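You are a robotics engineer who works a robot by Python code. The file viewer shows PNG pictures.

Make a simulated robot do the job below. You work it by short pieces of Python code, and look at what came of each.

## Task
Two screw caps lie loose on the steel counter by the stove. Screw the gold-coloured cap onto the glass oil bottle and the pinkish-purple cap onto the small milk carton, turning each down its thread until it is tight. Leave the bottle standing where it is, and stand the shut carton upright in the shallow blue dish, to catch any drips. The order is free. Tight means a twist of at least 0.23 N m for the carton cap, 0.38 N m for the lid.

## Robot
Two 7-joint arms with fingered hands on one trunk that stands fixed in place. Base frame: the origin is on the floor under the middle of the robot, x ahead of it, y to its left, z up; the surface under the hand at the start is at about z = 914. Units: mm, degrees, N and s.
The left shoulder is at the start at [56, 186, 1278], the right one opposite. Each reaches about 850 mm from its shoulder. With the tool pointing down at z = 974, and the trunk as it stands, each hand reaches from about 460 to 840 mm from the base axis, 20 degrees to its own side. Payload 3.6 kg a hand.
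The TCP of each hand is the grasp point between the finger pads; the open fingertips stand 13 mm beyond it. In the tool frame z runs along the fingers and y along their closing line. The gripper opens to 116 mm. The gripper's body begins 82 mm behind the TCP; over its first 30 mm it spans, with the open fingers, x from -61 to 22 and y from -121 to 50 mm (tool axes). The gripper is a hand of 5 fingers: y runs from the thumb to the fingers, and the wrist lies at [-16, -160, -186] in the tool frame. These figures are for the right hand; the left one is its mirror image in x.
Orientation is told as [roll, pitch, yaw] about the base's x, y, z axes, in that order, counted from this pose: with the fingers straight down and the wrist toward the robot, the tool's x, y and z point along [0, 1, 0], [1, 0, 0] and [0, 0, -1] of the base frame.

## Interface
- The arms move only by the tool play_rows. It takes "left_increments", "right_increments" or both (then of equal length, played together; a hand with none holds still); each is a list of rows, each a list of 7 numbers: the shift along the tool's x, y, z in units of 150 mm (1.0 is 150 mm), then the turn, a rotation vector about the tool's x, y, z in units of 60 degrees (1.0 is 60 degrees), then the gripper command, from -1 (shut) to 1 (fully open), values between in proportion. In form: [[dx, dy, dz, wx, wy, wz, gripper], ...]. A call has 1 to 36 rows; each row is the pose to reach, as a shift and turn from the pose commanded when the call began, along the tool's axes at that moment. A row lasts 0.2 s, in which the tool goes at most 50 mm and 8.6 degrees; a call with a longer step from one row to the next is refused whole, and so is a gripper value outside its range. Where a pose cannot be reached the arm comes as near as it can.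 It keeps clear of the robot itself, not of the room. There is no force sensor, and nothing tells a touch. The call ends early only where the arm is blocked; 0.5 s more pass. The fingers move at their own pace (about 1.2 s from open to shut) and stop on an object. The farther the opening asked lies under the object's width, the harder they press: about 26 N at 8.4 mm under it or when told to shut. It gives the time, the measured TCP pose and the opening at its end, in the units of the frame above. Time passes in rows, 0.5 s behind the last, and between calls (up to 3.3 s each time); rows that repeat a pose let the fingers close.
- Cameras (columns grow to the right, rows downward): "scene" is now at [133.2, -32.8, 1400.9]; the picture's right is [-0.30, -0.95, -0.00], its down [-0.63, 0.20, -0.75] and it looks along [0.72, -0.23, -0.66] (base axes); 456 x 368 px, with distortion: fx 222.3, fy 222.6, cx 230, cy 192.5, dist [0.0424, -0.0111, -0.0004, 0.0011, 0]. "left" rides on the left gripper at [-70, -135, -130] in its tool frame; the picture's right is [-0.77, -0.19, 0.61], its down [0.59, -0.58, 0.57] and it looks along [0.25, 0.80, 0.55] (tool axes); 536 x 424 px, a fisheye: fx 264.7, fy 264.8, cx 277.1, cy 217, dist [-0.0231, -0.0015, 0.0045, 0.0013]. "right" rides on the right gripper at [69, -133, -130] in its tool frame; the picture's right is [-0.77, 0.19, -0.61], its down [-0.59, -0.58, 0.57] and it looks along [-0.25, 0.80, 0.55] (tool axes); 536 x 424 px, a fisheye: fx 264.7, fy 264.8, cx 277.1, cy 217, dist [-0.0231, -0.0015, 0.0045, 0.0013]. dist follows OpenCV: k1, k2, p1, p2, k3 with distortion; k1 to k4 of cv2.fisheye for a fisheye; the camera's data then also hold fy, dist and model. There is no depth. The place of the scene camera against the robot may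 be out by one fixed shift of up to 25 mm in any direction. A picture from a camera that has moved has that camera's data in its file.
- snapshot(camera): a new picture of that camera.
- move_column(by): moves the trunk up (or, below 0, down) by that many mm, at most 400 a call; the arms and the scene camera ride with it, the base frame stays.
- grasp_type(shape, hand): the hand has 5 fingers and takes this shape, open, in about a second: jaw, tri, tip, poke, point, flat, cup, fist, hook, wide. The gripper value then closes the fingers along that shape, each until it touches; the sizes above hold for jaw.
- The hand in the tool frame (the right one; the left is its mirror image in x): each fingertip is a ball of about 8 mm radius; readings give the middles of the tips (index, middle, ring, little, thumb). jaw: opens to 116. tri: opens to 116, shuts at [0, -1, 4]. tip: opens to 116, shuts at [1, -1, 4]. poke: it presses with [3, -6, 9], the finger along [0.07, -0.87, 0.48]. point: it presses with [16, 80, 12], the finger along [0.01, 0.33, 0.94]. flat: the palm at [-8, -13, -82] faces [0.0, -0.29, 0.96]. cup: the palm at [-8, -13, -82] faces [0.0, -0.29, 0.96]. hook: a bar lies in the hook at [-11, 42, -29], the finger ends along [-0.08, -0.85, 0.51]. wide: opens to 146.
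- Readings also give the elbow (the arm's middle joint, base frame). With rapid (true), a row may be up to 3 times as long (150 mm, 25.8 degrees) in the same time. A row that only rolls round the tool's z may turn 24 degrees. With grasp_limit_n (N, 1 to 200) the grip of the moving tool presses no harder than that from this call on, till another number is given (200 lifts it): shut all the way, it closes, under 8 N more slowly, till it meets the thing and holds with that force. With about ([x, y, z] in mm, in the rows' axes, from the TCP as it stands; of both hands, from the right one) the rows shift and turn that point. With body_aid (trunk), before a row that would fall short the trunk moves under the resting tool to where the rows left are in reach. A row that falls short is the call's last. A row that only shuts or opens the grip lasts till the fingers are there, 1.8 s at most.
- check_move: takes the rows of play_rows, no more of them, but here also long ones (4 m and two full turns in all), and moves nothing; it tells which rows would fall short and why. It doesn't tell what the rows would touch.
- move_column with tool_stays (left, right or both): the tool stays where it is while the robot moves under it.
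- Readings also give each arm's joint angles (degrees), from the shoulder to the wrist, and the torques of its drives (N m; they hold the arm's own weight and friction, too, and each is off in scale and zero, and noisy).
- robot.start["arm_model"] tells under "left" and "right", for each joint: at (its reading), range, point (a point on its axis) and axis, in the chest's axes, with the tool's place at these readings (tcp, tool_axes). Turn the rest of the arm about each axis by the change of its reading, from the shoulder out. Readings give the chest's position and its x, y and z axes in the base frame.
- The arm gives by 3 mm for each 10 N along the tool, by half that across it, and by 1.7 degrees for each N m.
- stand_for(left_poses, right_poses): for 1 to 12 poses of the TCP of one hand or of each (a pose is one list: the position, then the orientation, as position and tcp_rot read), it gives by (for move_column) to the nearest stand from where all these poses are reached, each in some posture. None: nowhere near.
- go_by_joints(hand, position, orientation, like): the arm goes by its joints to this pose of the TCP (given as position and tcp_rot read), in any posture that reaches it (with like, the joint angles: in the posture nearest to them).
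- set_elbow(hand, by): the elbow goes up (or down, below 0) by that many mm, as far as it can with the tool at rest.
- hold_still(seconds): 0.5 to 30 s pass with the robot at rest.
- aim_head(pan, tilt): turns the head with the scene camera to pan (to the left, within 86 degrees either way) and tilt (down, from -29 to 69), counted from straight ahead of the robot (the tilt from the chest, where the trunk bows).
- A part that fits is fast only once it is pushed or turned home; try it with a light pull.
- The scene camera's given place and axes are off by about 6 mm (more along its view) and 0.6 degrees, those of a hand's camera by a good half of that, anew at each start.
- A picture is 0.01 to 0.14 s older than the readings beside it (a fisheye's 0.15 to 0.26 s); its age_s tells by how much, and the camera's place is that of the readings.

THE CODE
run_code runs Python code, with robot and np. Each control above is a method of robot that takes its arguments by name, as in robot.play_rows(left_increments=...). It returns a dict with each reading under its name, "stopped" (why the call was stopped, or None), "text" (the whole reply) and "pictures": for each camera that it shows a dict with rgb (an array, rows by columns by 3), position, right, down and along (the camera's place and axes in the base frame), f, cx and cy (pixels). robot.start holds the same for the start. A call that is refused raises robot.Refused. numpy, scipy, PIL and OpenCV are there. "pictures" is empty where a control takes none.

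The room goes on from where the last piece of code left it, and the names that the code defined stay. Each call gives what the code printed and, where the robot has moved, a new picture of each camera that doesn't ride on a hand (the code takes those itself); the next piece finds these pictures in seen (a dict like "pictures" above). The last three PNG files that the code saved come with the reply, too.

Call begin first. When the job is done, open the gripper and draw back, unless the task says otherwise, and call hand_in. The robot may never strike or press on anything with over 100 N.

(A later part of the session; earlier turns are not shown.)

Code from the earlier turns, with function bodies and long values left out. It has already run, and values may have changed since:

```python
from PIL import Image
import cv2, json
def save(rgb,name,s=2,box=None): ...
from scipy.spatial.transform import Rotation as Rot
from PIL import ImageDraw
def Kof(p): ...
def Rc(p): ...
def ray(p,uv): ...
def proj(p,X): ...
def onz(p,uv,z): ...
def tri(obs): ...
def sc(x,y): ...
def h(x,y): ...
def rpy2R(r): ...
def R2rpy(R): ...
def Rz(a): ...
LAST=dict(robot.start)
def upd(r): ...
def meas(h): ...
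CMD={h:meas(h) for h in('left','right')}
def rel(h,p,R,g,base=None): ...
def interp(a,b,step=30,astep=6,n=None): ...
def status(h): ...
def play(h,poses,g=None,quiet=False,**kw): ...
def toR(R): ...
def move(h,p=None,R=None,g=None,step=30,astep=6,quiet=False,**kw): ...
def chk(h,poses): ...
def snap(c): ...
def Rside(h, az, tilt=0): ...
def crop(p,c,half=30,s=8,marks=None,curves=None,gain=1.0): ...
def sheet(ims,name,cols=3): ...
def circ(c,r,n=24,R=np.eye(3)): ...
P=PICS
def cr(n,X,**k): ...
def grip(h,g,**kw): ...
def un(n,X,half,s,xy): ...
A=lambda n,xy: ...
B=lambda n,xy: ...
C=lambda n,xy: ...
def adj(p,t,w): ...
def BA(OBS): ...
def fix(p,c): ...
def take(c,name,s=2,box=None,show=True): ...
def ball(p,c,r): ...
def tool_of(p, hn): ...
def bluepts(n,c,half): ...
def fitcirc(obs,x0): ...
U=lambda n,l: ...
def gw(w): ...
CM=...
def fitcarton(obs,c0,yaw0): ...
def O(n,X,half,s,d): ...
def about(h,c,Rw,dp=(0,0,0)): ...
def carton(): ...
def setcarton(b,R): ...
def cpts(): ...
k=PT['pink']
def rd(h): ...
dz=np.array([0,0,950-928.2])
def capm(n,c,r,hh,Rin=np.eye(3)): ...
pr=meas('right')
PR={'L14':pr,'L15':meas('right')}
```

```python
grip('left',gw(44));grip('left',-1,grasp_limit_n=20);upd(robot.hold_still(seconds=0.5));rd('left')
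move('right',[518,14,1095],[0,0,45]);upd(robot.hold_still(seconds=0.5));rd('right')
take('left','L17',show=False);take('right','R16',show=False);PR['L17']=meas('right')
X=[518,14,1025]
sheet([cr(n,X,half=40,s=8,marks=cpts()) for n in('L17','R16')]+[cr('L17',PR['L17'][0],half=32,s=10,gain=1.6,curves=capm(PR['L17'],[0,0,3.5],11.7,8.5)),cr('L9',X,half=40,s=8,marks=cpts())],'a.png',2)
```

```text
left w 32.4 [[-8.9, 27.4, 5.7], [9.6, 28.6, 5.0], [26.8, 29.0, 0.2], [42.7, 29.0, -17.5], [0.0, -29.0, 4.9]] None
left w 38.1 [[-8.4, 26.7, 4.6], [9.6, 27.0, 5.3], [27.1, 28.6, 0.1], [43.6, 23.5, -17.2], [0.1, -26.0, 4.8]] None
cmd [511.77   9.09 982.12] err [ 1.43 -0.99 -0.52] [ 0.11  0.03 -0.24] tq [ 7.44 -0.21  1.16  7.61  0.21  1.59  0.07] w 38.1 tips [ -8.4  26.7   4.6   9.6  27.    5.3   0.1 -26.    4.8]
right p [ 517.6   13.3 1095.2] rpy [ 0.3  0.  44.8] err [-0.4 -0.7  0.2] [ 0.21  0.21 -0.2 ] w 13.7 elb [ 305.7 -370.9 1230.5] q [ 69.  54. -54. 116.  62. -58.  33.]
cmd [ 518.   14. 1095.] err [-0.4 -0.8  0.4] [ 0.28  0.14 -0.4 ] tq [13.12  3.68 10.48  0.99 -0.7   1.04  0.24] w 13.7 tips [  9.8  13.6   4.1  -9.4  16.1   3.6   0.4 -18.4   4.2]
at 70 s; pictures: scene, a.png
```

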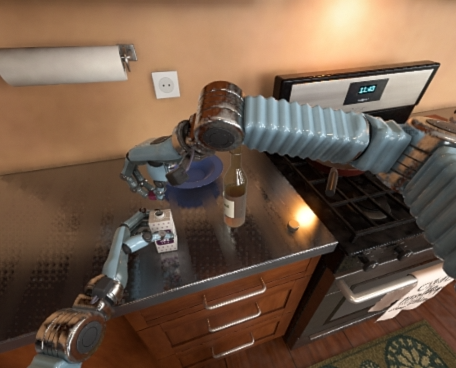

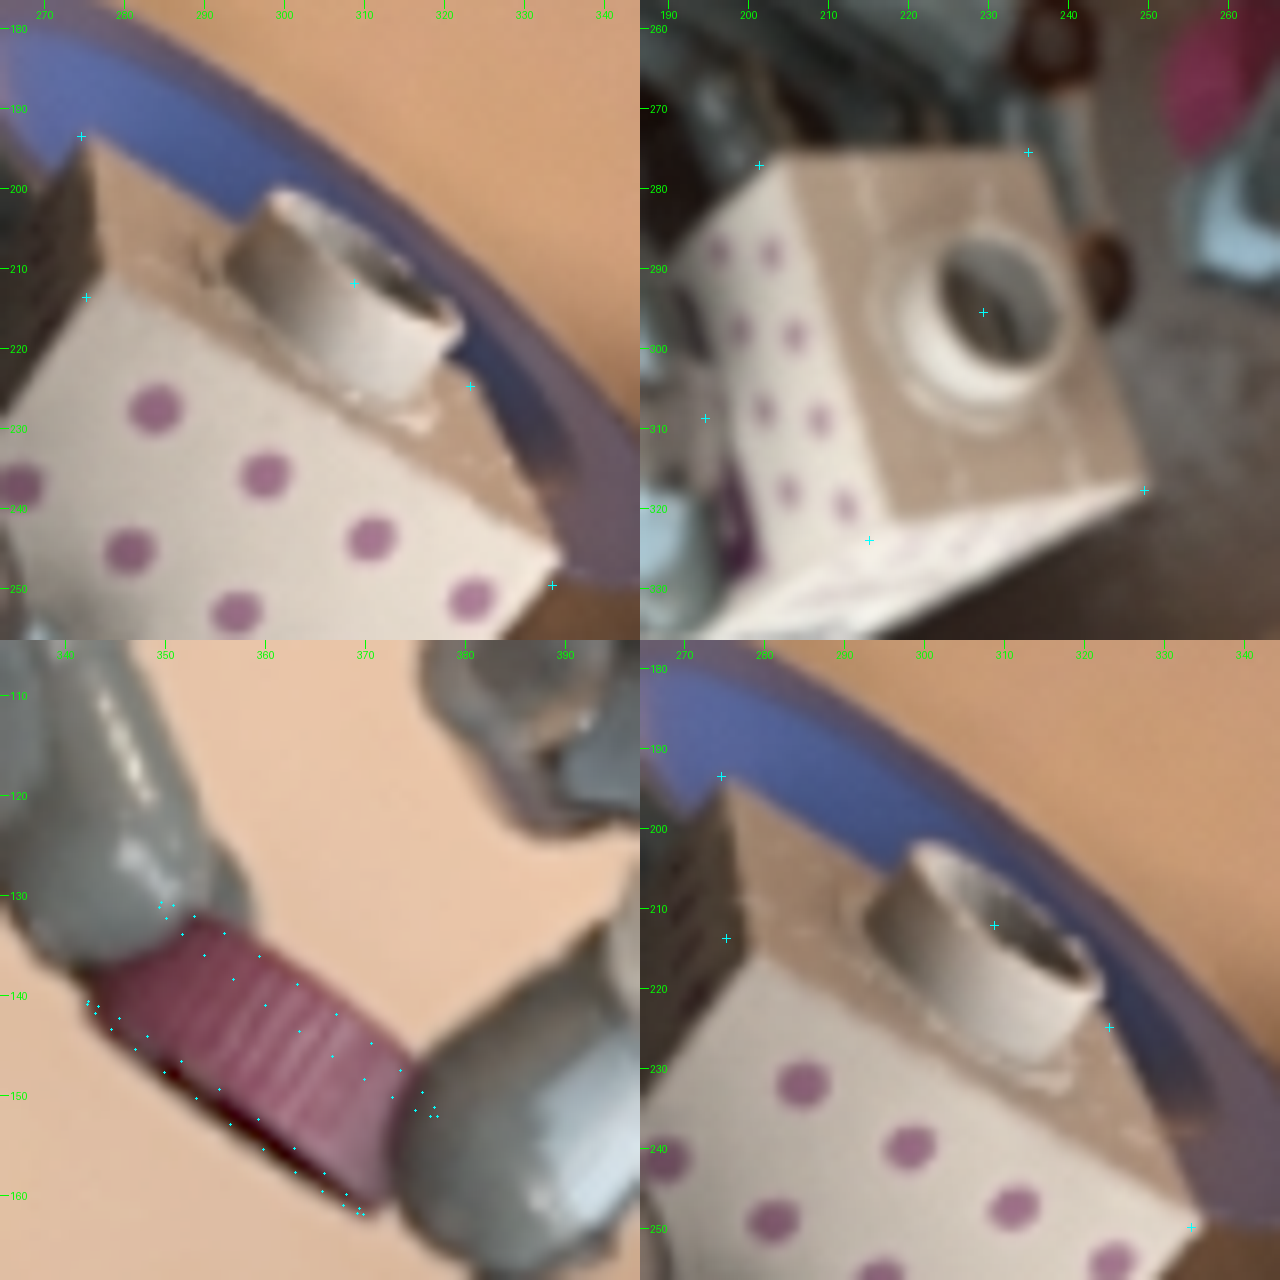

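```python
for kk in CM:
    if kk!='sp': CM[kk][0]=np.sign(CM[kk][0])*19.1; CM[kk][1]=np.sign(CM[kk][1])*23.3
X=[518,14,1025];X2=[518,14,985]
sheet([cr(n,[518,14,930],half=40,s=8,marks=cpts()) for n in('L17','L9','R16')],'a.png',2)
b9,R9=fitcarton(O('L9',X,40,8,{'FL':(728,777),'NL':(752,953),'NR':(1207,1220),'sp':(1006,921)})+O('L9',X2,80,4,{'bNL':(681,559)})+O('R11',X2,80,4,{'FL':(972,821),'NL':(897,913),'NR':(1036,1016),'FR':(1097,924),'sp':(1005,905)}),[518,14,914],-6)
b,R=fitcarton(O('L17',X,40,8,{'FL':(88,130),'NL':(107,273),'NR':(564,554),'sp':(366,262)})+O('R16',X,40,8,{'FL':(1026,150),'NL':(781,154),'NR':(896,524),'FR':(1156,477),'sp':(997,303)}),[518,14,914],-6)
print(tri([(P['L17'],un('L17',X,40,8,(366,262))),(P['R16'],un('R16',X,40,8,(997,303)))]))
```

```text
base [518.93  12.9  914.12] rpy [ 0.05 -0.59 -3.15] spout [ 517.73   12.85 1030.52] res 1.0404656026776706
base [515.98  13.08 915.46] rpy [-0.68  1.44 -5.27] spout [ 519.01   14.18 1031.81] res 0.8672115443052917
(array([ 518.79,   14.12, 1032.03]), [0.1, 0.1])
at 70 s; pictures: a.png
```

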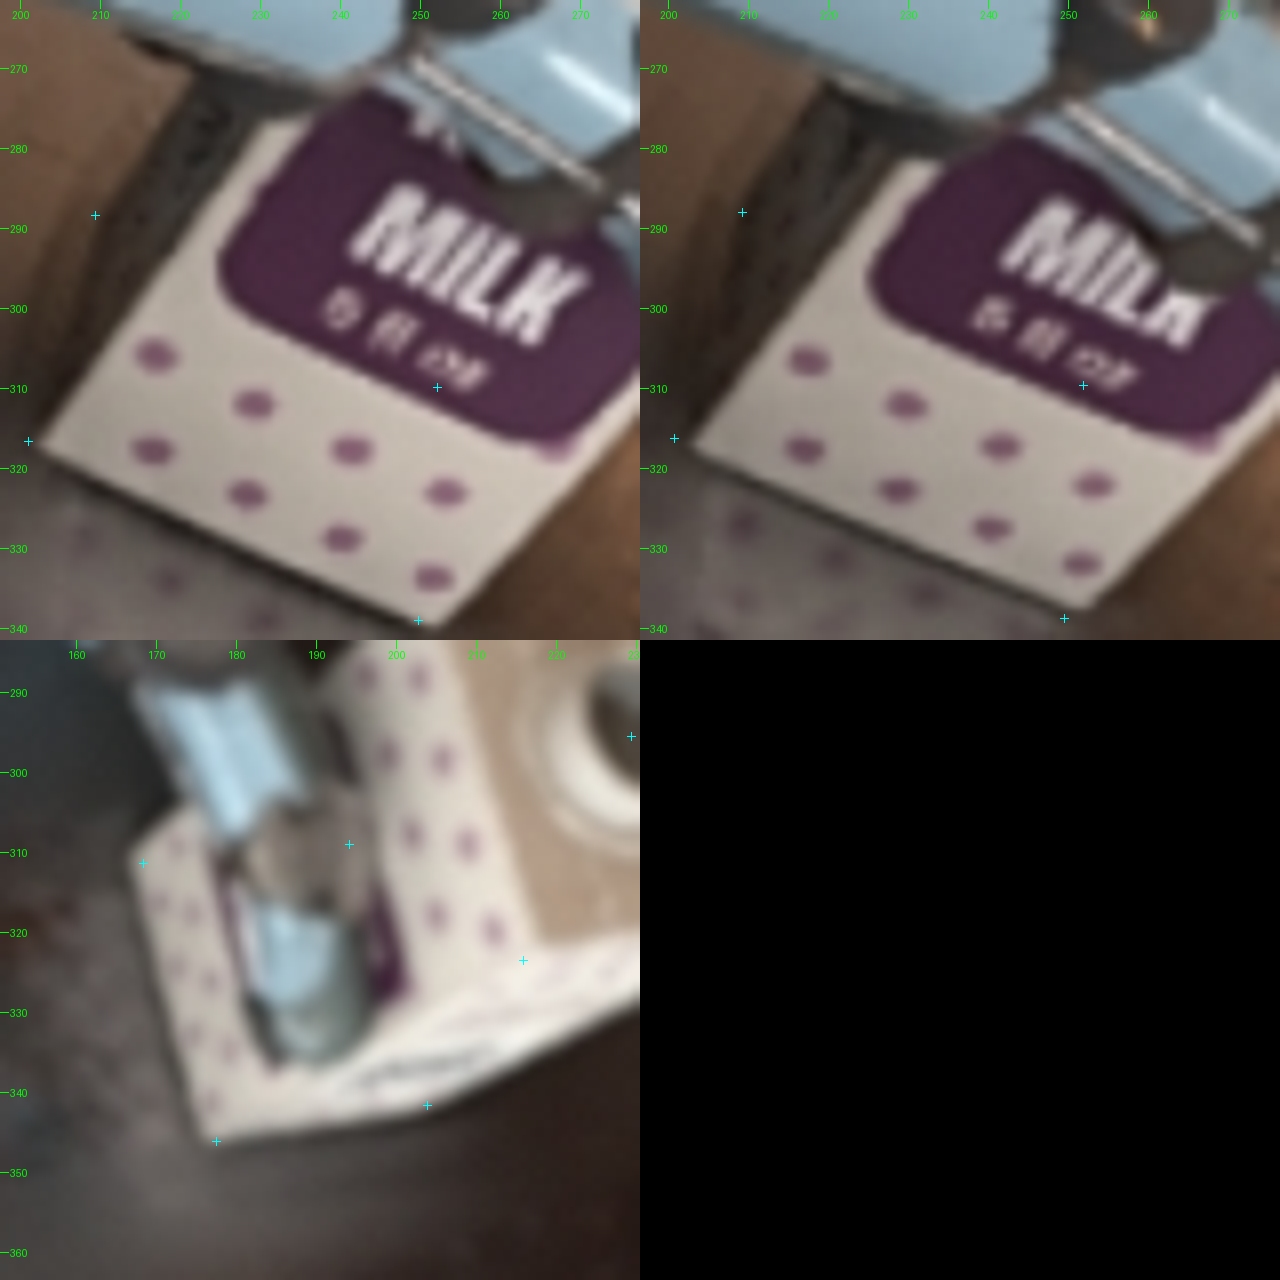

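```python
pl,RL=CMD['left'];CIN=(RL.T@(b-pl),RL.T@R)
move('left',*setcarton([517,13,912.5],Rot.from_euler('xyz',[0,-0.4,-5.3],degrees=True).as_matrix()),step=1.5,astep=1,quiet=True);rd('left')
move('right',[517,13,1060],[0,0,55],quiet=True);upd(robot.hold_still(seconds=0.5));rd('right')
take('left','L18',show=False);take('right','R17',show=False);PR['L18']=meas('right')
X=[517,13,1032]
sheet([cr(n,X,half=40,s=8,gain=1.2,marks=cpts(),curves=capm(PR['L18'],[0,0,3.5],11.7,8.5)) for n in('L18','R17')]+[cr('L18',[518,14,930],half=40,s=8,marks=cpts())],'a.png',2)
```

```text
cmd [510.59   8.43 978.95] err [ 0.61 -0.53  1.35] [-0.18 -0.47 -0.03] tq [ 5.79 -0.21  0.66  5.04 -0.22  0.05 -0.1 ] w 36.6 tips [ -8.4  26.7   4.6   9.   27.3   5.   -0.1 -25.8   3.9]
cmd [ 517.   13. 1060.] err [0.1 0.  1.3] [ 0.08 -0.06 -0.3 ] tq [13.68  3.28 10.78  1.47 -0.36  1.17  0.22] w 13.9 tips [  8.9  14.2   4.4  -8.9  15.1   4.    0.  -17.9   3.7]
at 73 s; pictures: scene, a.png
```

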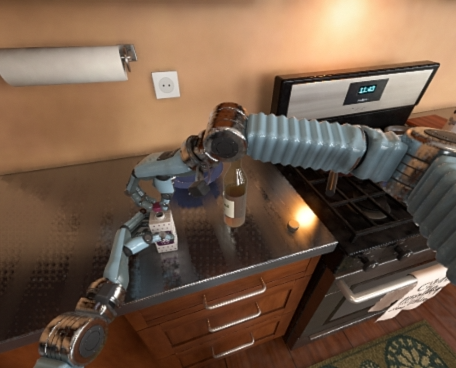

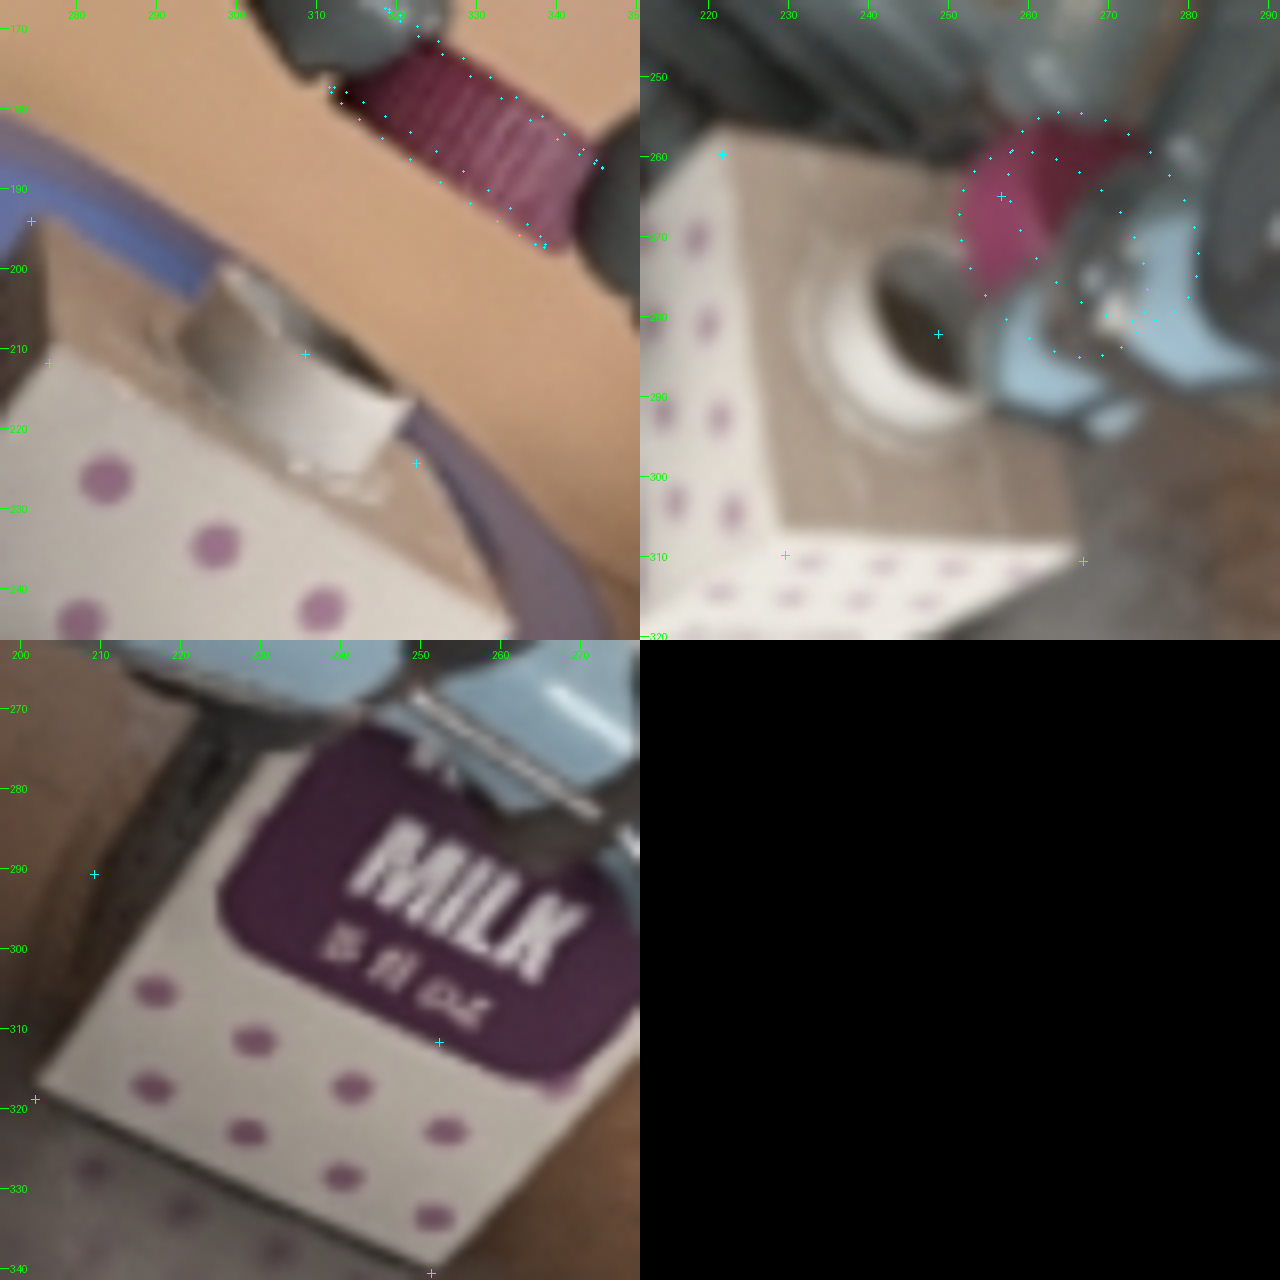

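```python
b,R=fitcarton(O('L18',X,40,8,{'FL':(42,216),'NL':(50,345),'sp':(316,335)})+O('L18',[518,14,930],40,8,{'bNL':(36,1082),'bNR':(436,1268)})+O('R17',X,40,8,{'NL':(722,127),'NR':(784,529),'FR':(1082,545),'sp':(934,315)}),[518,14,914],-6)
spt,e=tri([(P['L18'],un('L18',X,40,8,(316,335))),(P['R17'],un('R17',X,40,8,(934,315)))]);print(spt,e)
# cap bottom centre in the left picture
o,d=ray(P['L18'],un('L18',X,40,8,(446,178)));t=(PR['L18'][0]-o)@d;print('cap bottom',o+d*t, 'tcp',PR['L18'][0])
print(P['L18']['position'],P['R17']['position'])
```

```text
base [516.5   13.2  914.67] rpy [-0.41 -0.9  -6.63] spout [ 514.78   14.25 1031.05] res 1.630631056783045
[ 514.31   14.27 1031.34] [0.0, 0.0]
cap bottom [ 515.65   12.41 1048.95] tcp [ 517.1   13.  1061.3]
[ 349.28   90.28 1064.85] [ 378.22  -61.5  1196.17]
at 73 s; pictures: none, as the robot has not moved
```

```python
move('right',[515.2,15.2,1050],quiet=True);move('right',[515.2,15.2,1044.5],quiet=True);upd(robot.hold_still(seconds=0.5));rd('right')
take('left','L19',show=False);take('right','R18',show=False);PR['L19']=meas('right')
def upright(n,X,half=30,s=12,gain=1.2,curves=None,marks=None):
    # virtual pinhole view centred on X, with world up as up; half in mm at X
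    p=P[n];o=np.array(p['position']);X=np.array(X,float);d=X-o;D=np.linalg.norm(d);d/=D
    r=np.cross(d,[0,0,1]);r/=np.linalg.norm(r);dn=np.cross(d,r);N=2*half*s
    u,v=np.meshgrid((np.arange(N)-N/2+.5)/s,(np.arange(N)-N/2+.5)/s)
    uv=proj(p,(X+u[...,None]*r+v[...,None]*dn).reshape(-1,3)).reshape(N,N,2).astype(np.float32)
    im=cv2.remap(p['rgb'].astype(np.uint8),uv[...,0],uv[...,1],cv2.INTER_CUBIC)
    im=Image.fromarray((255*(im/255.)**(1/gain)).astype(np.uint8));dr=ImageDraw.Draw(im)
    for m in range(-(half//5)*5,half+1,5):
        c=N/2+m*s;dr.line([c,0,c,8],fill=(0,255,0));dr.text((c-4,9),str(m),fill=(0,255,0));dr.line([0,c,8,c],fill=(0,255,0));dr.text((10,c-5),str(-m),fill=(0,255,0))
    for y in range(0,N,12): dr.line([N/2,y,N/2,y+2],fill=(0,255,0))
    for cv_ in (curves or []):
        for Y in cv_:
            w=Y-o;x_=N/2+s*D*(w@r)/(w@d);y_=N/2+s*D*(w@dn)/(w@d);dr.ellipse([x_-1,y_-1,x_+1,y_+1],fill=(0,255,255))
    return im
SP=np.array([514.5,14.3,1031.])
sheet([upright('L19',SP),upright('R18',SP)],'a.png')
```

```text
cmd [ 515.2   15.2 1044.5] err [-0.5  0.5  2. ] [ 0.08 -0.06 -0.3 ] tq [13.29  3.24 10.94  1.51 -0.28  1.18  0.16] w 13.8 tips [  8.9  14.2   4.4  -8.9  15.1   4.    0.  -17.9   3.7]
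at 75 s; pictures: scene, a.png
```

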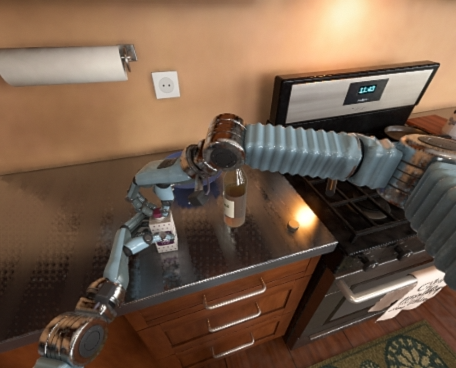

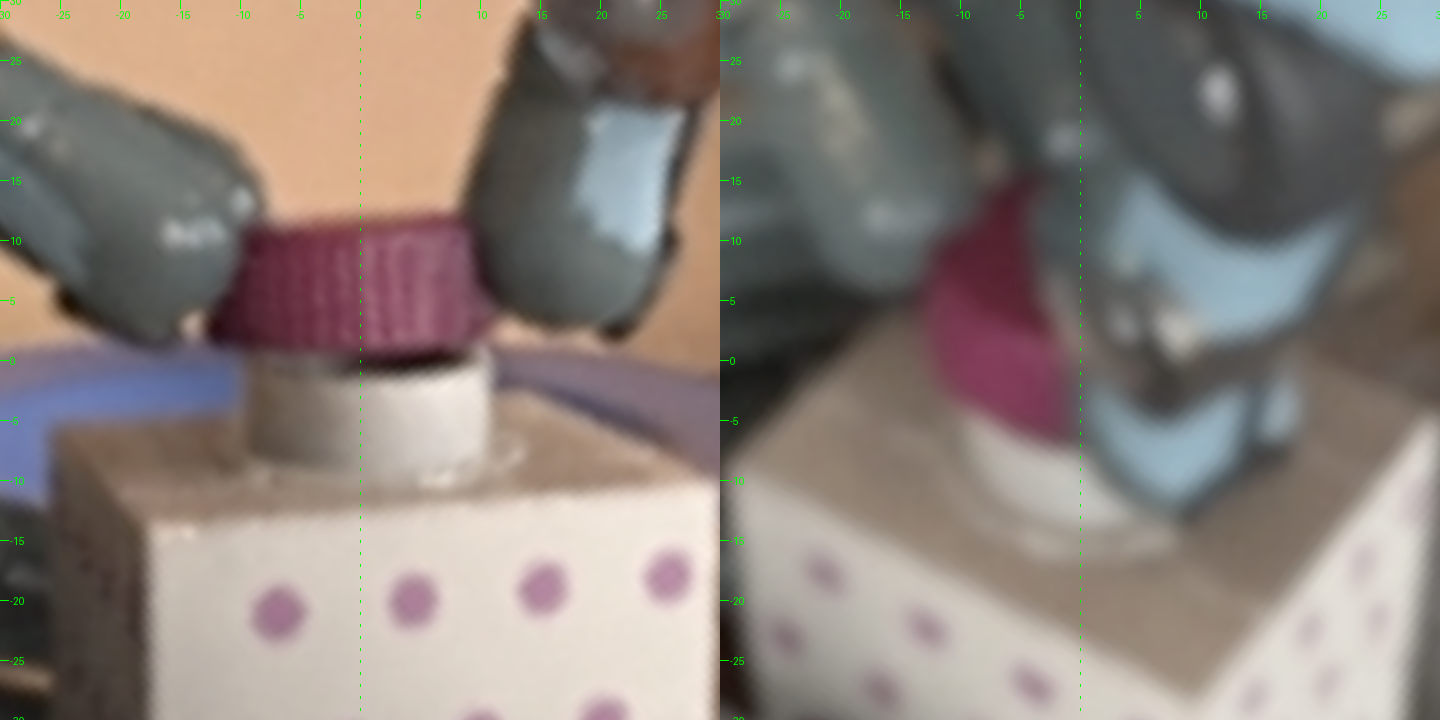

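```python
AM=robot.start['arm_model']
def jac(h):
    m=AM[h];q=np.array(LAST[h+'_joint angles']);Rk=np.eye(3);t=np.zeros(3);pts=[];axs=[]
    for i in range(7):
        a=Rk@np.array(m['axis'][i]);c=Rk@np.array(m['point'][i])+t;pts.append(c);axs.append(a)
        Ri=Rot.from_rotvec(a*np.radians(q[i]-m['at'][i])).as_matrix();Rk=Ri@Rk;t=Ri@(t-c)+c
    tcp=Rk@np.array(m['tcp'])+t;Cx=np.array(LAST['chest axes']).T
    J=np.array([np.r_[Cx@np.cross(a,tcp-c)/1000,Cx@a] for a,c in zip(axs,pts)])
    return J,np.array(LAST['chest position'])+Cx@tcp,[np.array(LAST['chest position'])+Cx@c for c in pts]
SIG=np.array([.3,.25,.25,.25,.05,.05,.03])
def wrench(h,t0,cols=(0,1,2,5)):
    # wrench the arm exerts at the TCP (N, N m), against baseline torques t0
    J=jac(h)[0][:,list(cols)];dt=np.array(LAST[h+'_joint torques'])-t0
    return np.linalg.lstsq(J/SIG[:,None],dt/SIG,rcond=None)[0]
J,tcp,_=jac('right');print(tcp);print(J)
d=np.array([.908,-.418,0])
move('right',*about('right',[514.5,14.3,1034],Rot.from_rotvec(np.radians(2)*d).as_matrix(),[-0.6,-1.2,0]),quiet=True);rd('right')
T0=np.array(LAST['right_joint torques']);p0=CMD['right'][0].copy()
for dz in range(1,10):
    move('right',p0-[0,0,dz],quiet=True);w=wrench('right',T0);print(dz,meas('right')[0],w,np.array(LAST['right_joint torques'])-T0,LAST['right_width'])
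    if w[2]<-4: break
take('left','L20',show=False);take('right','R19',show=False)
sheet([upright('L20',SP),upright('R19',SP)],'a.png')
```

```text
[ 513.89   16.42 1044.07]
[[ 0.16  0.14  0.46  0.01 -0.96  0.3 ]
 [ 0.23 -0.49  0.03 -0.46 -0.27 -0.84]
 [ 0.19  0.08  0.46  0.72 -0.67 -0.18]
 [-0.36  0.23  0.08  0.12 -0.14  0.98]
 [-0.18  0.08 -0.02  0.39  0.92  0.08]
 [ 0.04  0.18  0.16  0.89 -0.4   0.21]
 [-0.02  0.03  0.01  0.43  0.61 -0.67]]
cmd [ 514.45   13.67 1044.53] err [-0.05 -0.77  0.47] [ 0.02 -0.2  -0.3 ] tq [13.37  3.28 10.41  1.66 -0.24  1.13  0.13] w 13.8 tips [  8.9  14.2   4.4  -8.9  15.1   4.    0.  -17.9   3.7]
1 [ 514.2   13.5 1044.6] [ 0.5   0.83 -0.06 -0.  ] [-0.64 -0.11  0.42 -0.01 -0.01  0.19  0.01] 13.8
2 [ 512.9   13.2 1043.4] [ 0.98  1.   -0.38 -0.09] [-0.44 -0.23  0.39  0.04 -0.12  0.14  0.06] 13.8
3 [ 513.8   13.8 1042. ] [ 0.41 -0.02  0.25 -0.15] [-0.46  0.34  0.43 -0.1  -0.1   0.04  0.09] 13.8
4 [ 513.2   13.  1040.4] [ 0.51 -0.75  0.51 -0.15] [-0.36  0.56  0.58  0.06 -0.22 -0.07  0.08] 13.9
5 [ 514.    15.1 1040. ] [ 1.51 -0.17 -0.09 -0.01] [-0.56  0.65  0.46 -0.58 -0.27  0.05 -0.03] 13.8
6 [ 514.6   13.3 1040.2] [ 0.54 -0.62  0.23 -0.18] [-0.83  0.92  0.25  0.23 -0.22 -0.05  0.1 ] 13.9
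7 [ 514.9   13.3 1040. ] [ 0.75 -1.23 -1.08 -0.03] [-0.54  0.9  -0.45 -1.26 -0.15 -0.35 -0.05] 13.6
8 [ 514.9   13.3 1039.8] [ 1.76  0.61 -4.18 -0.05] [-1.8   0.13 -1.43 -1.01 -0.18 -0.5  -0.04] 13.6
at 79 s; pictures: scene, a.png
```

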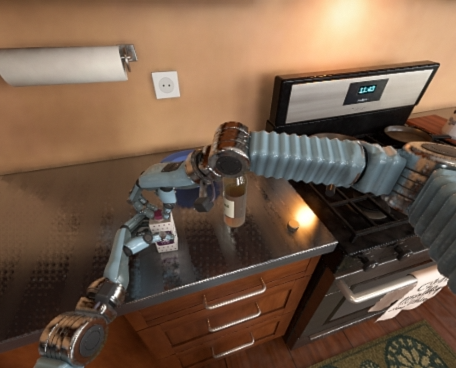

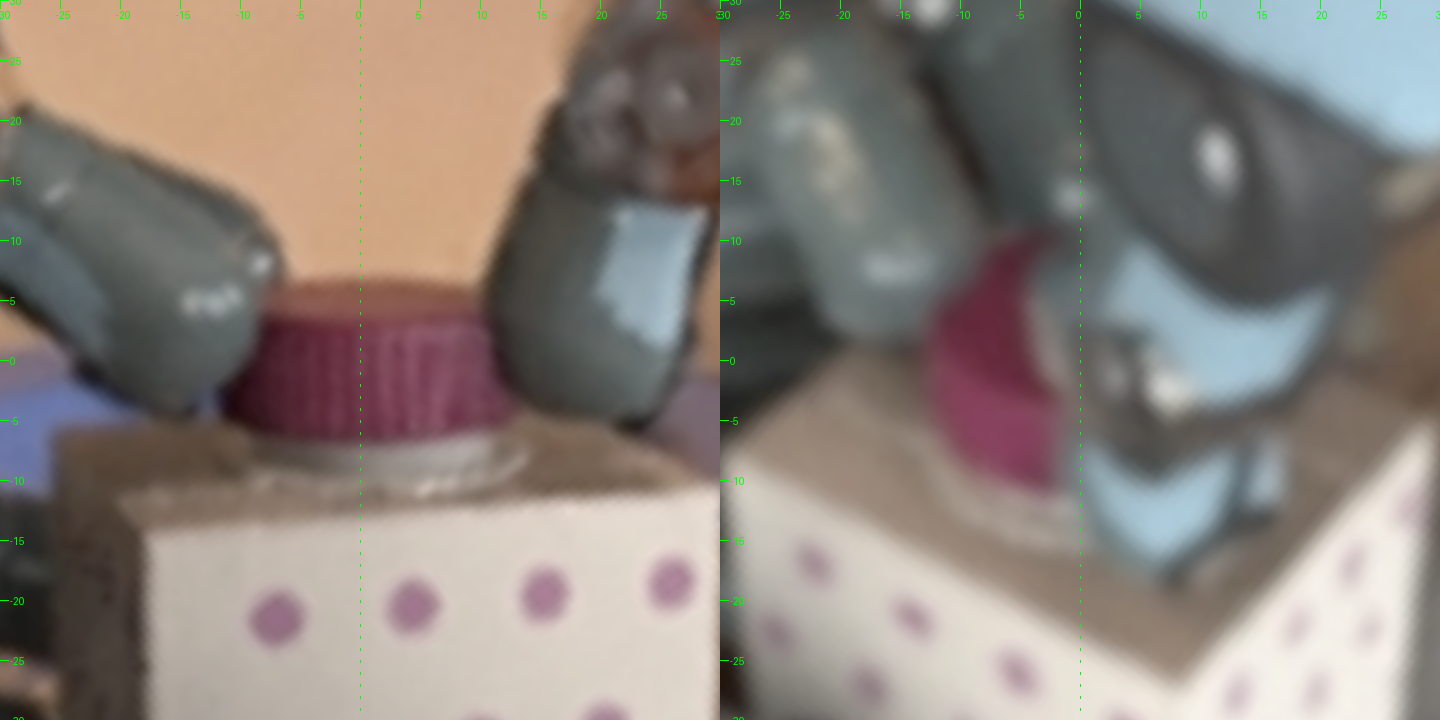

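```python
def yawof(h='right'): return R2rpy(CMD[h][1])[2]
def turnposes(ax,ang,dz=0,step=5,h='right'):
    n=int(np.ceil(abs(ang)/step));return [about(h,ax,Rz(ang*i/n),[0,0,dz*i/n]) for i in range(1,n+1)]
AX=CMD['right'][0]+CMD['right'][1]@[0,-0.5,0];print(AX)
print(chk('right',turnposes(AX,-110,step=10)))
def turn(ang,dz=0,step=5):
    play('right',turnposes(AX,ang,dz,step),quiet=True)
    p,R=meas('right');e=np.degrees(Rot.from_matrix(R@CMD['right'][1].T).as_rotvec())
    print('yaw %.1f'%yawof(),'err',p-CMD['right'][0],e,'tq',np.array(LAST['right_joint torques']),'w',LAST['right_width'],'tips',np.array(LAST['right_fingertips'])[[0,1,4]].ravel(),'Ltq',np.array(LAST['left_joint torques'])[4:])
    return e[2]
for i in range(3): turn(-15,-0.1)
take('left','L21',show=False);take('right','R20',show=False)
sheet([upright('L21',SP),upright('R20',SP)],'a.png')
```

```text
[ 514.16   13.26 1036.52]
every row is in reach
right fingertips at the last pose, as now bent (base frame): [[530.0, 8.0, 1034.0], [515.0, -5.0, 1034.0], [477.0, 20.0, 1102.0], [466.0, 15.0, 1108.0], [504.0, 29.0, 1033.0]]
yaw 40.0 err [-0.84  0.72  2.77] [ 0.18 -0.15  0.01] tq [10.85  2.74  8.35  1.51 -0.3   0.34  0.22] w 13.6 tips [ 10.4  12.9   3.7  -9.4  15.1   5.    0.5 -18.5   3.6] Ltq [-0.19  0.35 -0.13]
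yaw 25.0 err [-0.71  0.63  2.77] [ 0.32 -0.11  0.11] tq [12.28  2.68  8.38  2.43 -0.76  0.26  0.22] w 13.6 tips [ 10.4  12.9   3.7  -9.4  16.    4.6   0.5 -18.5   3.6] Ltq [-0.24  0.49 -0.09]
yaw 10.0 err [-0.65  0.56  2.77] [ 0.26 -0.09 -0.19] tq [11.77  2.28  8.03  2.61 -0.74  0.04  0.18] w 13.7 tips [ 10.4  12.9   3.7  -9.4  16.    4.6   0.5 -18.5   3.6] Ltq [-0.1   0.37 -0.1 ]
at 82 s; pictures: scene, a.png
```

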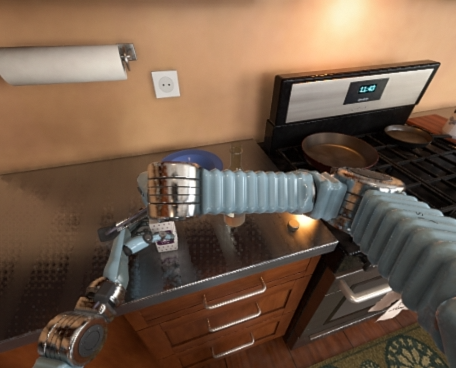

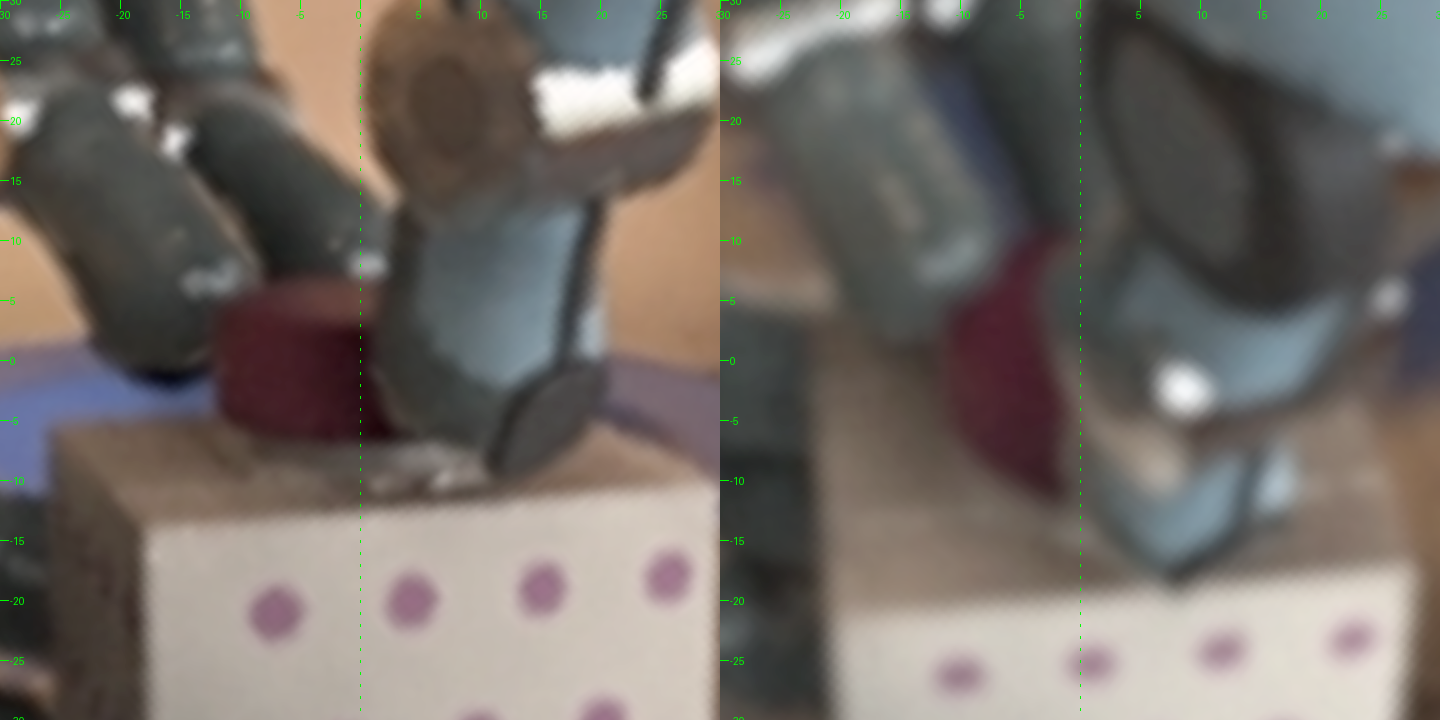

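```python
for i in range(4): turn(-15,-0.1)
status('right')
take('left','L22');take('right','R21',show=False)
sheet([upright('L22',SP),upright('R21',SP)],'a.png')
```

```text
yaw -5.0 err [-0.36 -1.31  1.57] [ 0.11 -0.34 -0.09] tq [12.08  1.92  7.37  2.46 -0.77 -0.29  0.18] w 13.7 tips [ 10.4  12.9   3.7  -9.4  16.    4.6   0.5 -18.5   3.6] Ltq [-0.15  0.16 -0.08]
yaw -20.0 err [-0.63 -1.19  1.27] [-0.26 -0.26 -0.2 ] tq [12.4   1.85  7.6   2.42 -0.35 -0.41  0.13] w 14.1 tips [ 10.4  12.9   3.7  -9.4  16.    4.6   0.8 -18.4   4.7] Ltq [-0.15  0.38 -0.09]
yaw -35.0 err [ 0.83 -0.47  0.37] [-0.16 -0.3  -0.29] tq [13.04  2.63  7.43  0.27 -0.32 -0.73  0.18] w 14.1 tips [ 10.4  12.9   3.7  -9.4  16.    4.6   0.8 -18.4   4.7] Ltq [-0.33  0.26 -0.08]
yaw -50.0 err [ 0.82 -0.47 -0.03] [ 0.04 -0.41 -0.08] tq [12.62  2.94  7.21  0.28 -0.12 -0.89  0.09] w 14.8 tips [ 10.4  12.9   3.7  -9.2  17.2   3.1   0.8 -18.4   4.7] Ltq [-0.32  0.41 -0.1 ]
right p [ 515.3   12.4 1035.8] rpy [  0.7  -2.2 -50.1] err [ 0.82 -0.47 -0.03] [ 0.04 -0.41 -0.08] w 14.8 elb [ 366.7 -151.9 1278.5] q [  95.   18.  -86.   90.   59. -116.  137.]
at 86 s; pictures: scene, L22.png, a.png
```

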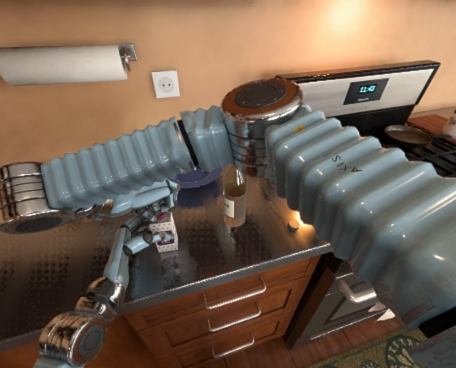

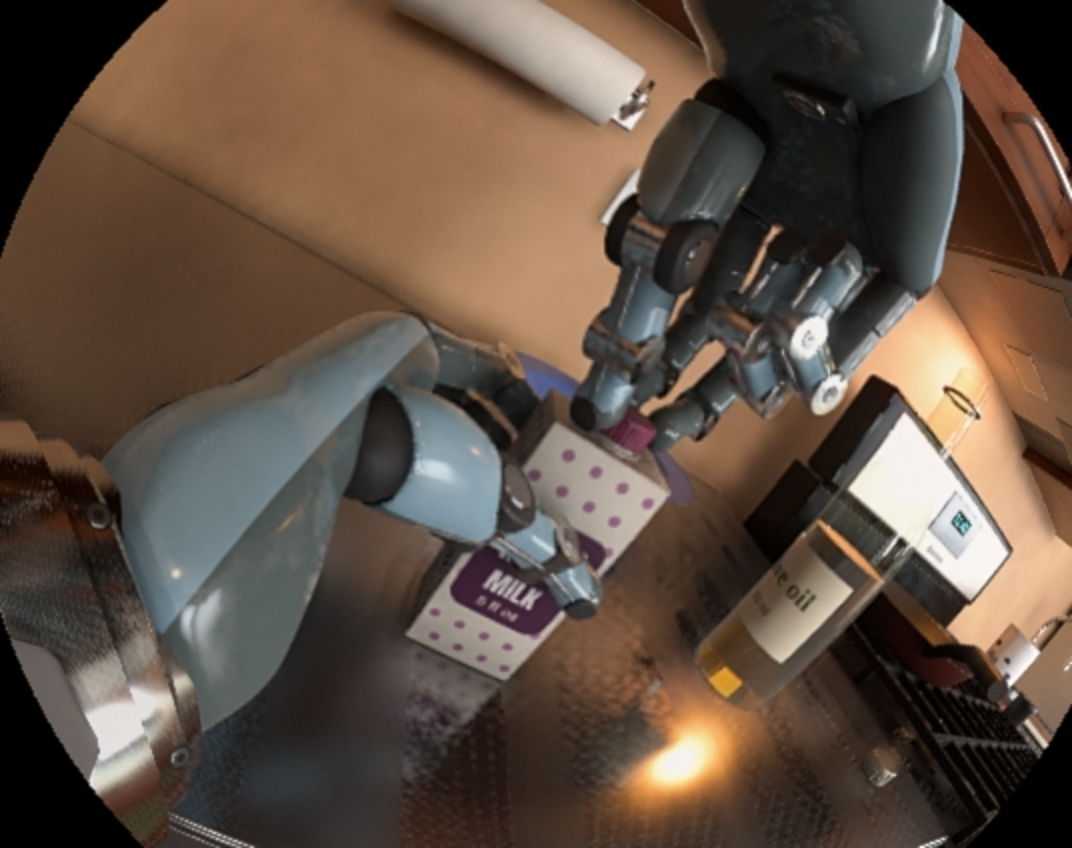

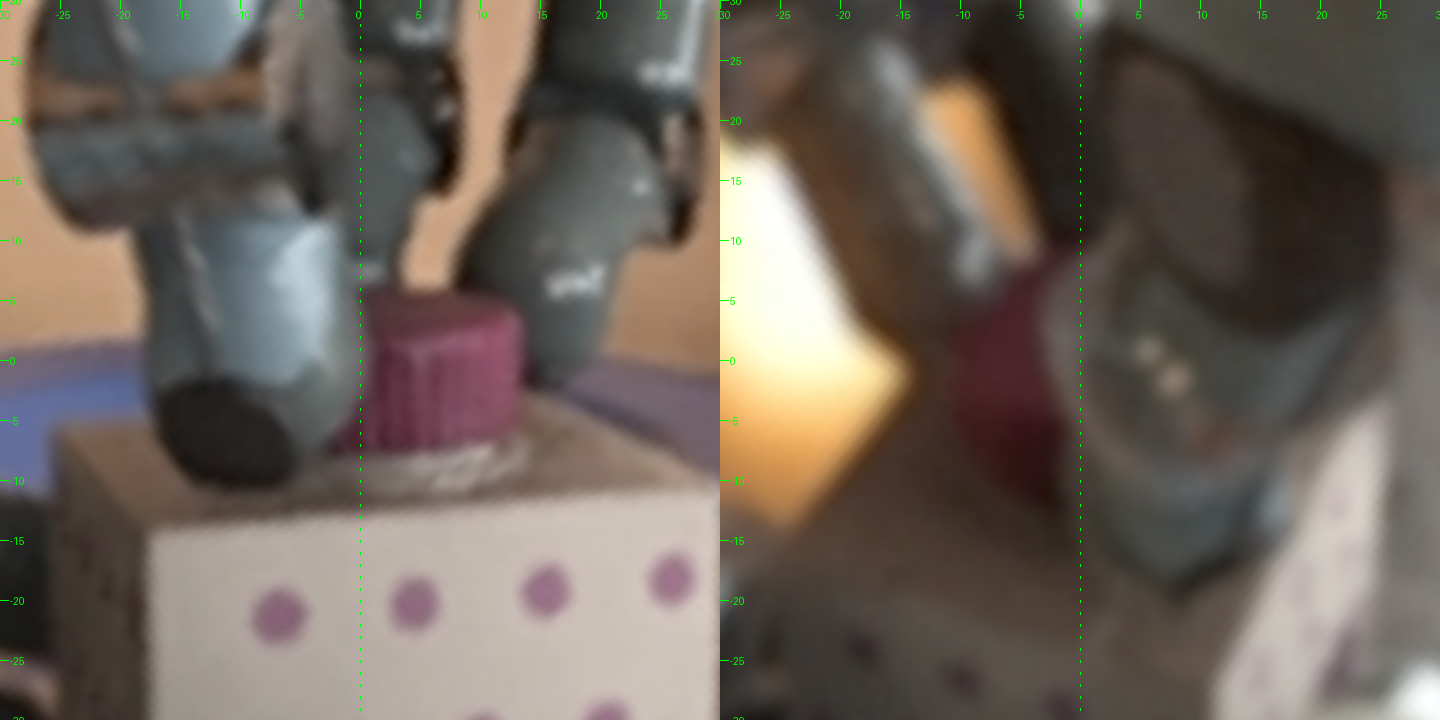

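```python
grip('right',gw(36))
AX=np.array([514.0,13.3,1038.])
def gpose(yaw,z,off=0.5):
    R=rpy2R([0,0,yaw]);return np.array([AX[0],AX[1],z])+R@[0,off,0],R
move('right',*gpose(-45,1041),quiet=True)
play('right',[gpose(y,1041) for y in np.arange(-37,60,8)]+[gpose(60,1041)]);upd(robot.hold_still(seconds=0.5));rd('right')
take('left','L23',show=False);take('right','R22',show=False)
sheet([upright('L23',SP),upright('R22',SP)],'a.png')
```

```text
right w 35.8 [[9.0, 25.1, 4.8], [-8.8, 26.3, 5.2], [-25.7, -26.8, -52.8], [-37.4, -28.1, -61.2], [0.6, -27.5, 3.9]] None
right p [ 513.7   14.3 1042. ] rpy [-0.2 -0.1 59.8] err [-0.55  0.57  1.  ] [-0.01 -0.22 -0.2 ] w 35.8 elb [ 312.4 -307.9 1412.2] q [ 117.   52. -128.  108.   58.    1.   53.]
cmd [ 514.25   13.73 1041.  ] err [-0.75  0.67  1.  ] [-0.1  -0.17 -0.1 ] tq [13.83  2.48  8.07 -4.27  0.03  0.68  0.21] w 35.8 tips [  9.   25.1   4.8  -8.8  26.3   5.2   0.6 -27.5   3.9]
at 92 s; pictures: scene, a.png
```

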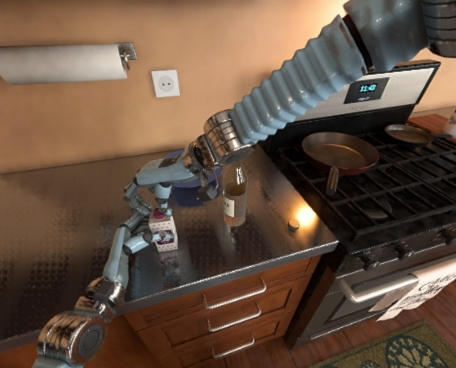

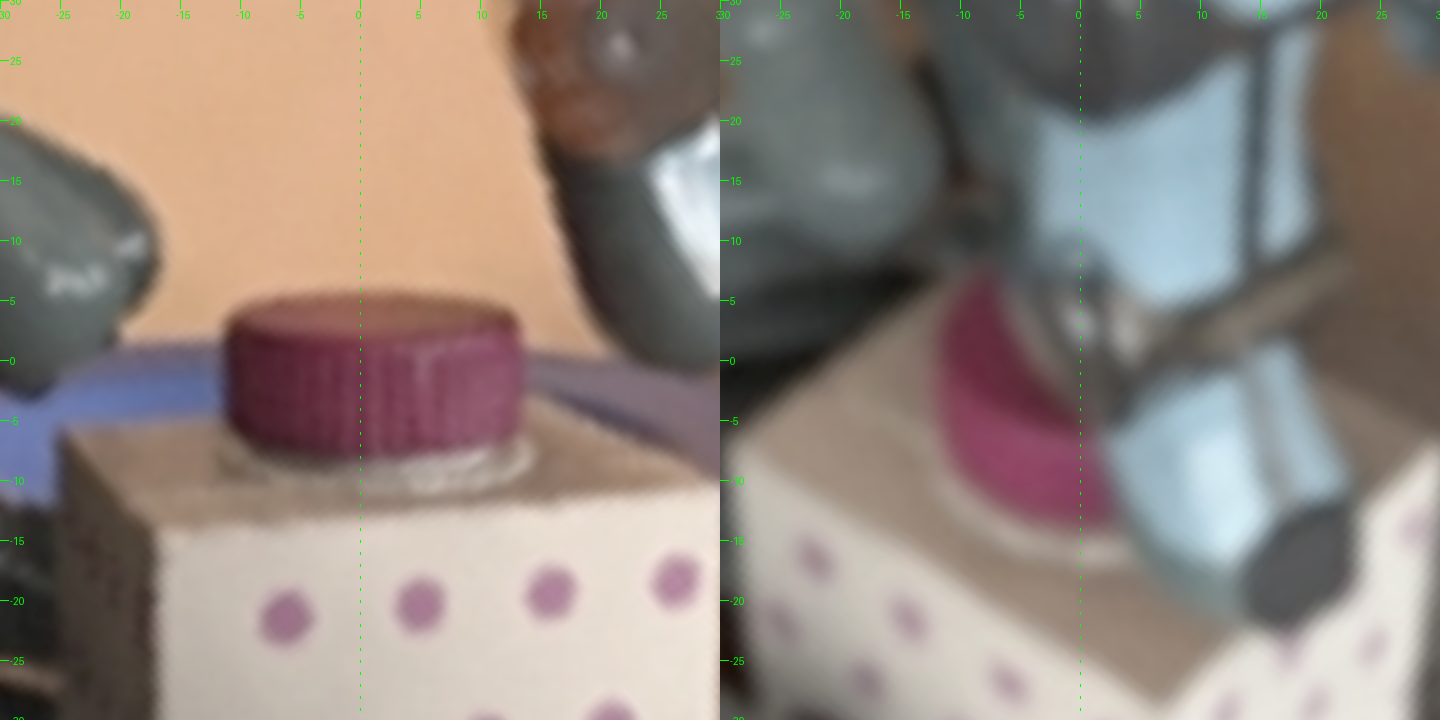

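```python
AX=np.array([513.8,12.8,1038.])
move('right',*gpose(60,1037.2),quiet=True);rd('right')
grip('right',gw(26));grip('right',-1,grasp_limit_n=200);upd(robot.hold_still(seconds=0.5));rd('right')
take('left','L24',show=False)
for i in range(7):
    turn(-14,-0.1)
    if LAST['right_joint torques'][6]>0.36: break
take('left','L25',show=False);take('right','R23',show=False)
sheet([upright('L24',SP),upright('L25',SP)],'a.png')
```

```text
cmd [ 514.05   13.23 1037.2 ] err [0.45 1.87 0.8 ] [ 0.04 -0.14 -0.1 ] tq [13.46  3.08  8.46 -4.34 -0.04  0.69  0.19] w 35.8 tips [  9.   25.1   4.8  -8.8  26.3   5.2   0.6 -27.5   3.9]
right w 25.2 [[9.0, 20.9, 4.3], [-8.7, 21.1, 4.0], [-26.7, -27.0, -50.7], [-37.5, -28.7, -59.1], [-0.4, -22.4, 3.2]] None
right w 12.3 [[8.6, 14.4, 4.2], [-9.1, 16.5, 4.0], [-24.7, -27.2, -52.5], [-36.5, -28.9, -61.5], [0.6, -19.0, 4.9]] None
cmd [ 514.05   13.23 1037.2 ] err [-0.55 -0.13  2.2 ] [ 0.11 -0.41 -0.2 ] tq [13.33  3.01  8.42 -4.09 -0.16  0.51  0.12] w 11.8 tips [ 10.1  12.7   4.9  -9.   15.9   4.5   0.2 -17.5   3.5]
yaw 46.0 err [ 0.15 -0.46  1.8 ] [ 0.22 -0.21  0.  ] tq [13.04  3.1   8.08 -3.89 -0.58 -0.15  0.16] w 12.1 tips [ 10.1  13.2   3.8 -10.5  15.9   5.5   0.1 -16.7   3.7] Ltq [-0.19  0.24 -0.13]
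yaw 32.0 err [ 0.38 -0.26  1.8 ] [ 0.37 -0.59  0.  ] tq [12.32  3.51  9.07 -2.53 -1.05 -0.49  0.21] w 12.1 tips [ 10.1  13.2   3.8 -10.5  15.9   5.5   0.1 -16.7   3.7] Ltq [-0.01  0.43 -0.11]
yaw 18.0 err [-0.68  0.25  1.4 ] [ 0.19 -0.25  0.  ] tq [12.04  3.97  7.94 -2.82 -0.87 -0.83  0.11] w 12.1 tips [ 10.1  13.2   3.8 -10.5  15.9   5.5   0.1 -16.7   3.7] Ltq [-0.18  0.51 -0.12]
yaw 4.0 err [-0.5   0.07  1.3 ] [ 0.13 -0.39  0.  ] tq [12.44  2.84  7.64 -1.17 -0.97 -0.58  0.18] w 11.5 tips [ 10.1  13.2   3.8 -10.5  15.9   5.5   1.  -17.    3.4] Ltq [-0.17  0.4  -0.11]
yaw -10.0 err [ 1.41 -0.01  1.9 ] [-0.25 -0.26  0.2 ] tq [13.72  3.34  8.16 -1.42 -0.8  -0.76  0.19] w 12.3 tips [  9.   12.6   5.1  -8.9  16.1   4.9   0.5 -18.    4. ] Ltq [-0.35  0.21 -0.13]
yaw -24.0 err [1.54 0.   1.9 ] [ 0.09 -0.04  0.2 ] tq [13.31  3.02  8.17 -1.44 -1.03 -1.06  0.2 ] w 12.3 tips [  9.   12.6   5.1  -8.9  16.1   4.9   0.5 -18.    4. ] Ltq [-0.13  0.65 -0.12]
yaw -38.0 err [1.41 0.11 1.9 ] [-0.17 -0.38 -0.1 ] tq [13.85  3.3   8.17 -1.22 -0.42 -1.01  0.09] w 12.3 tips [  9.   12.6   5.1  -8.9  16.1   4.9   0.5 -18.    4. ] Ltq [-0.22  0.11 -0.09]
at 103 s; pictures: scene, a.png
```

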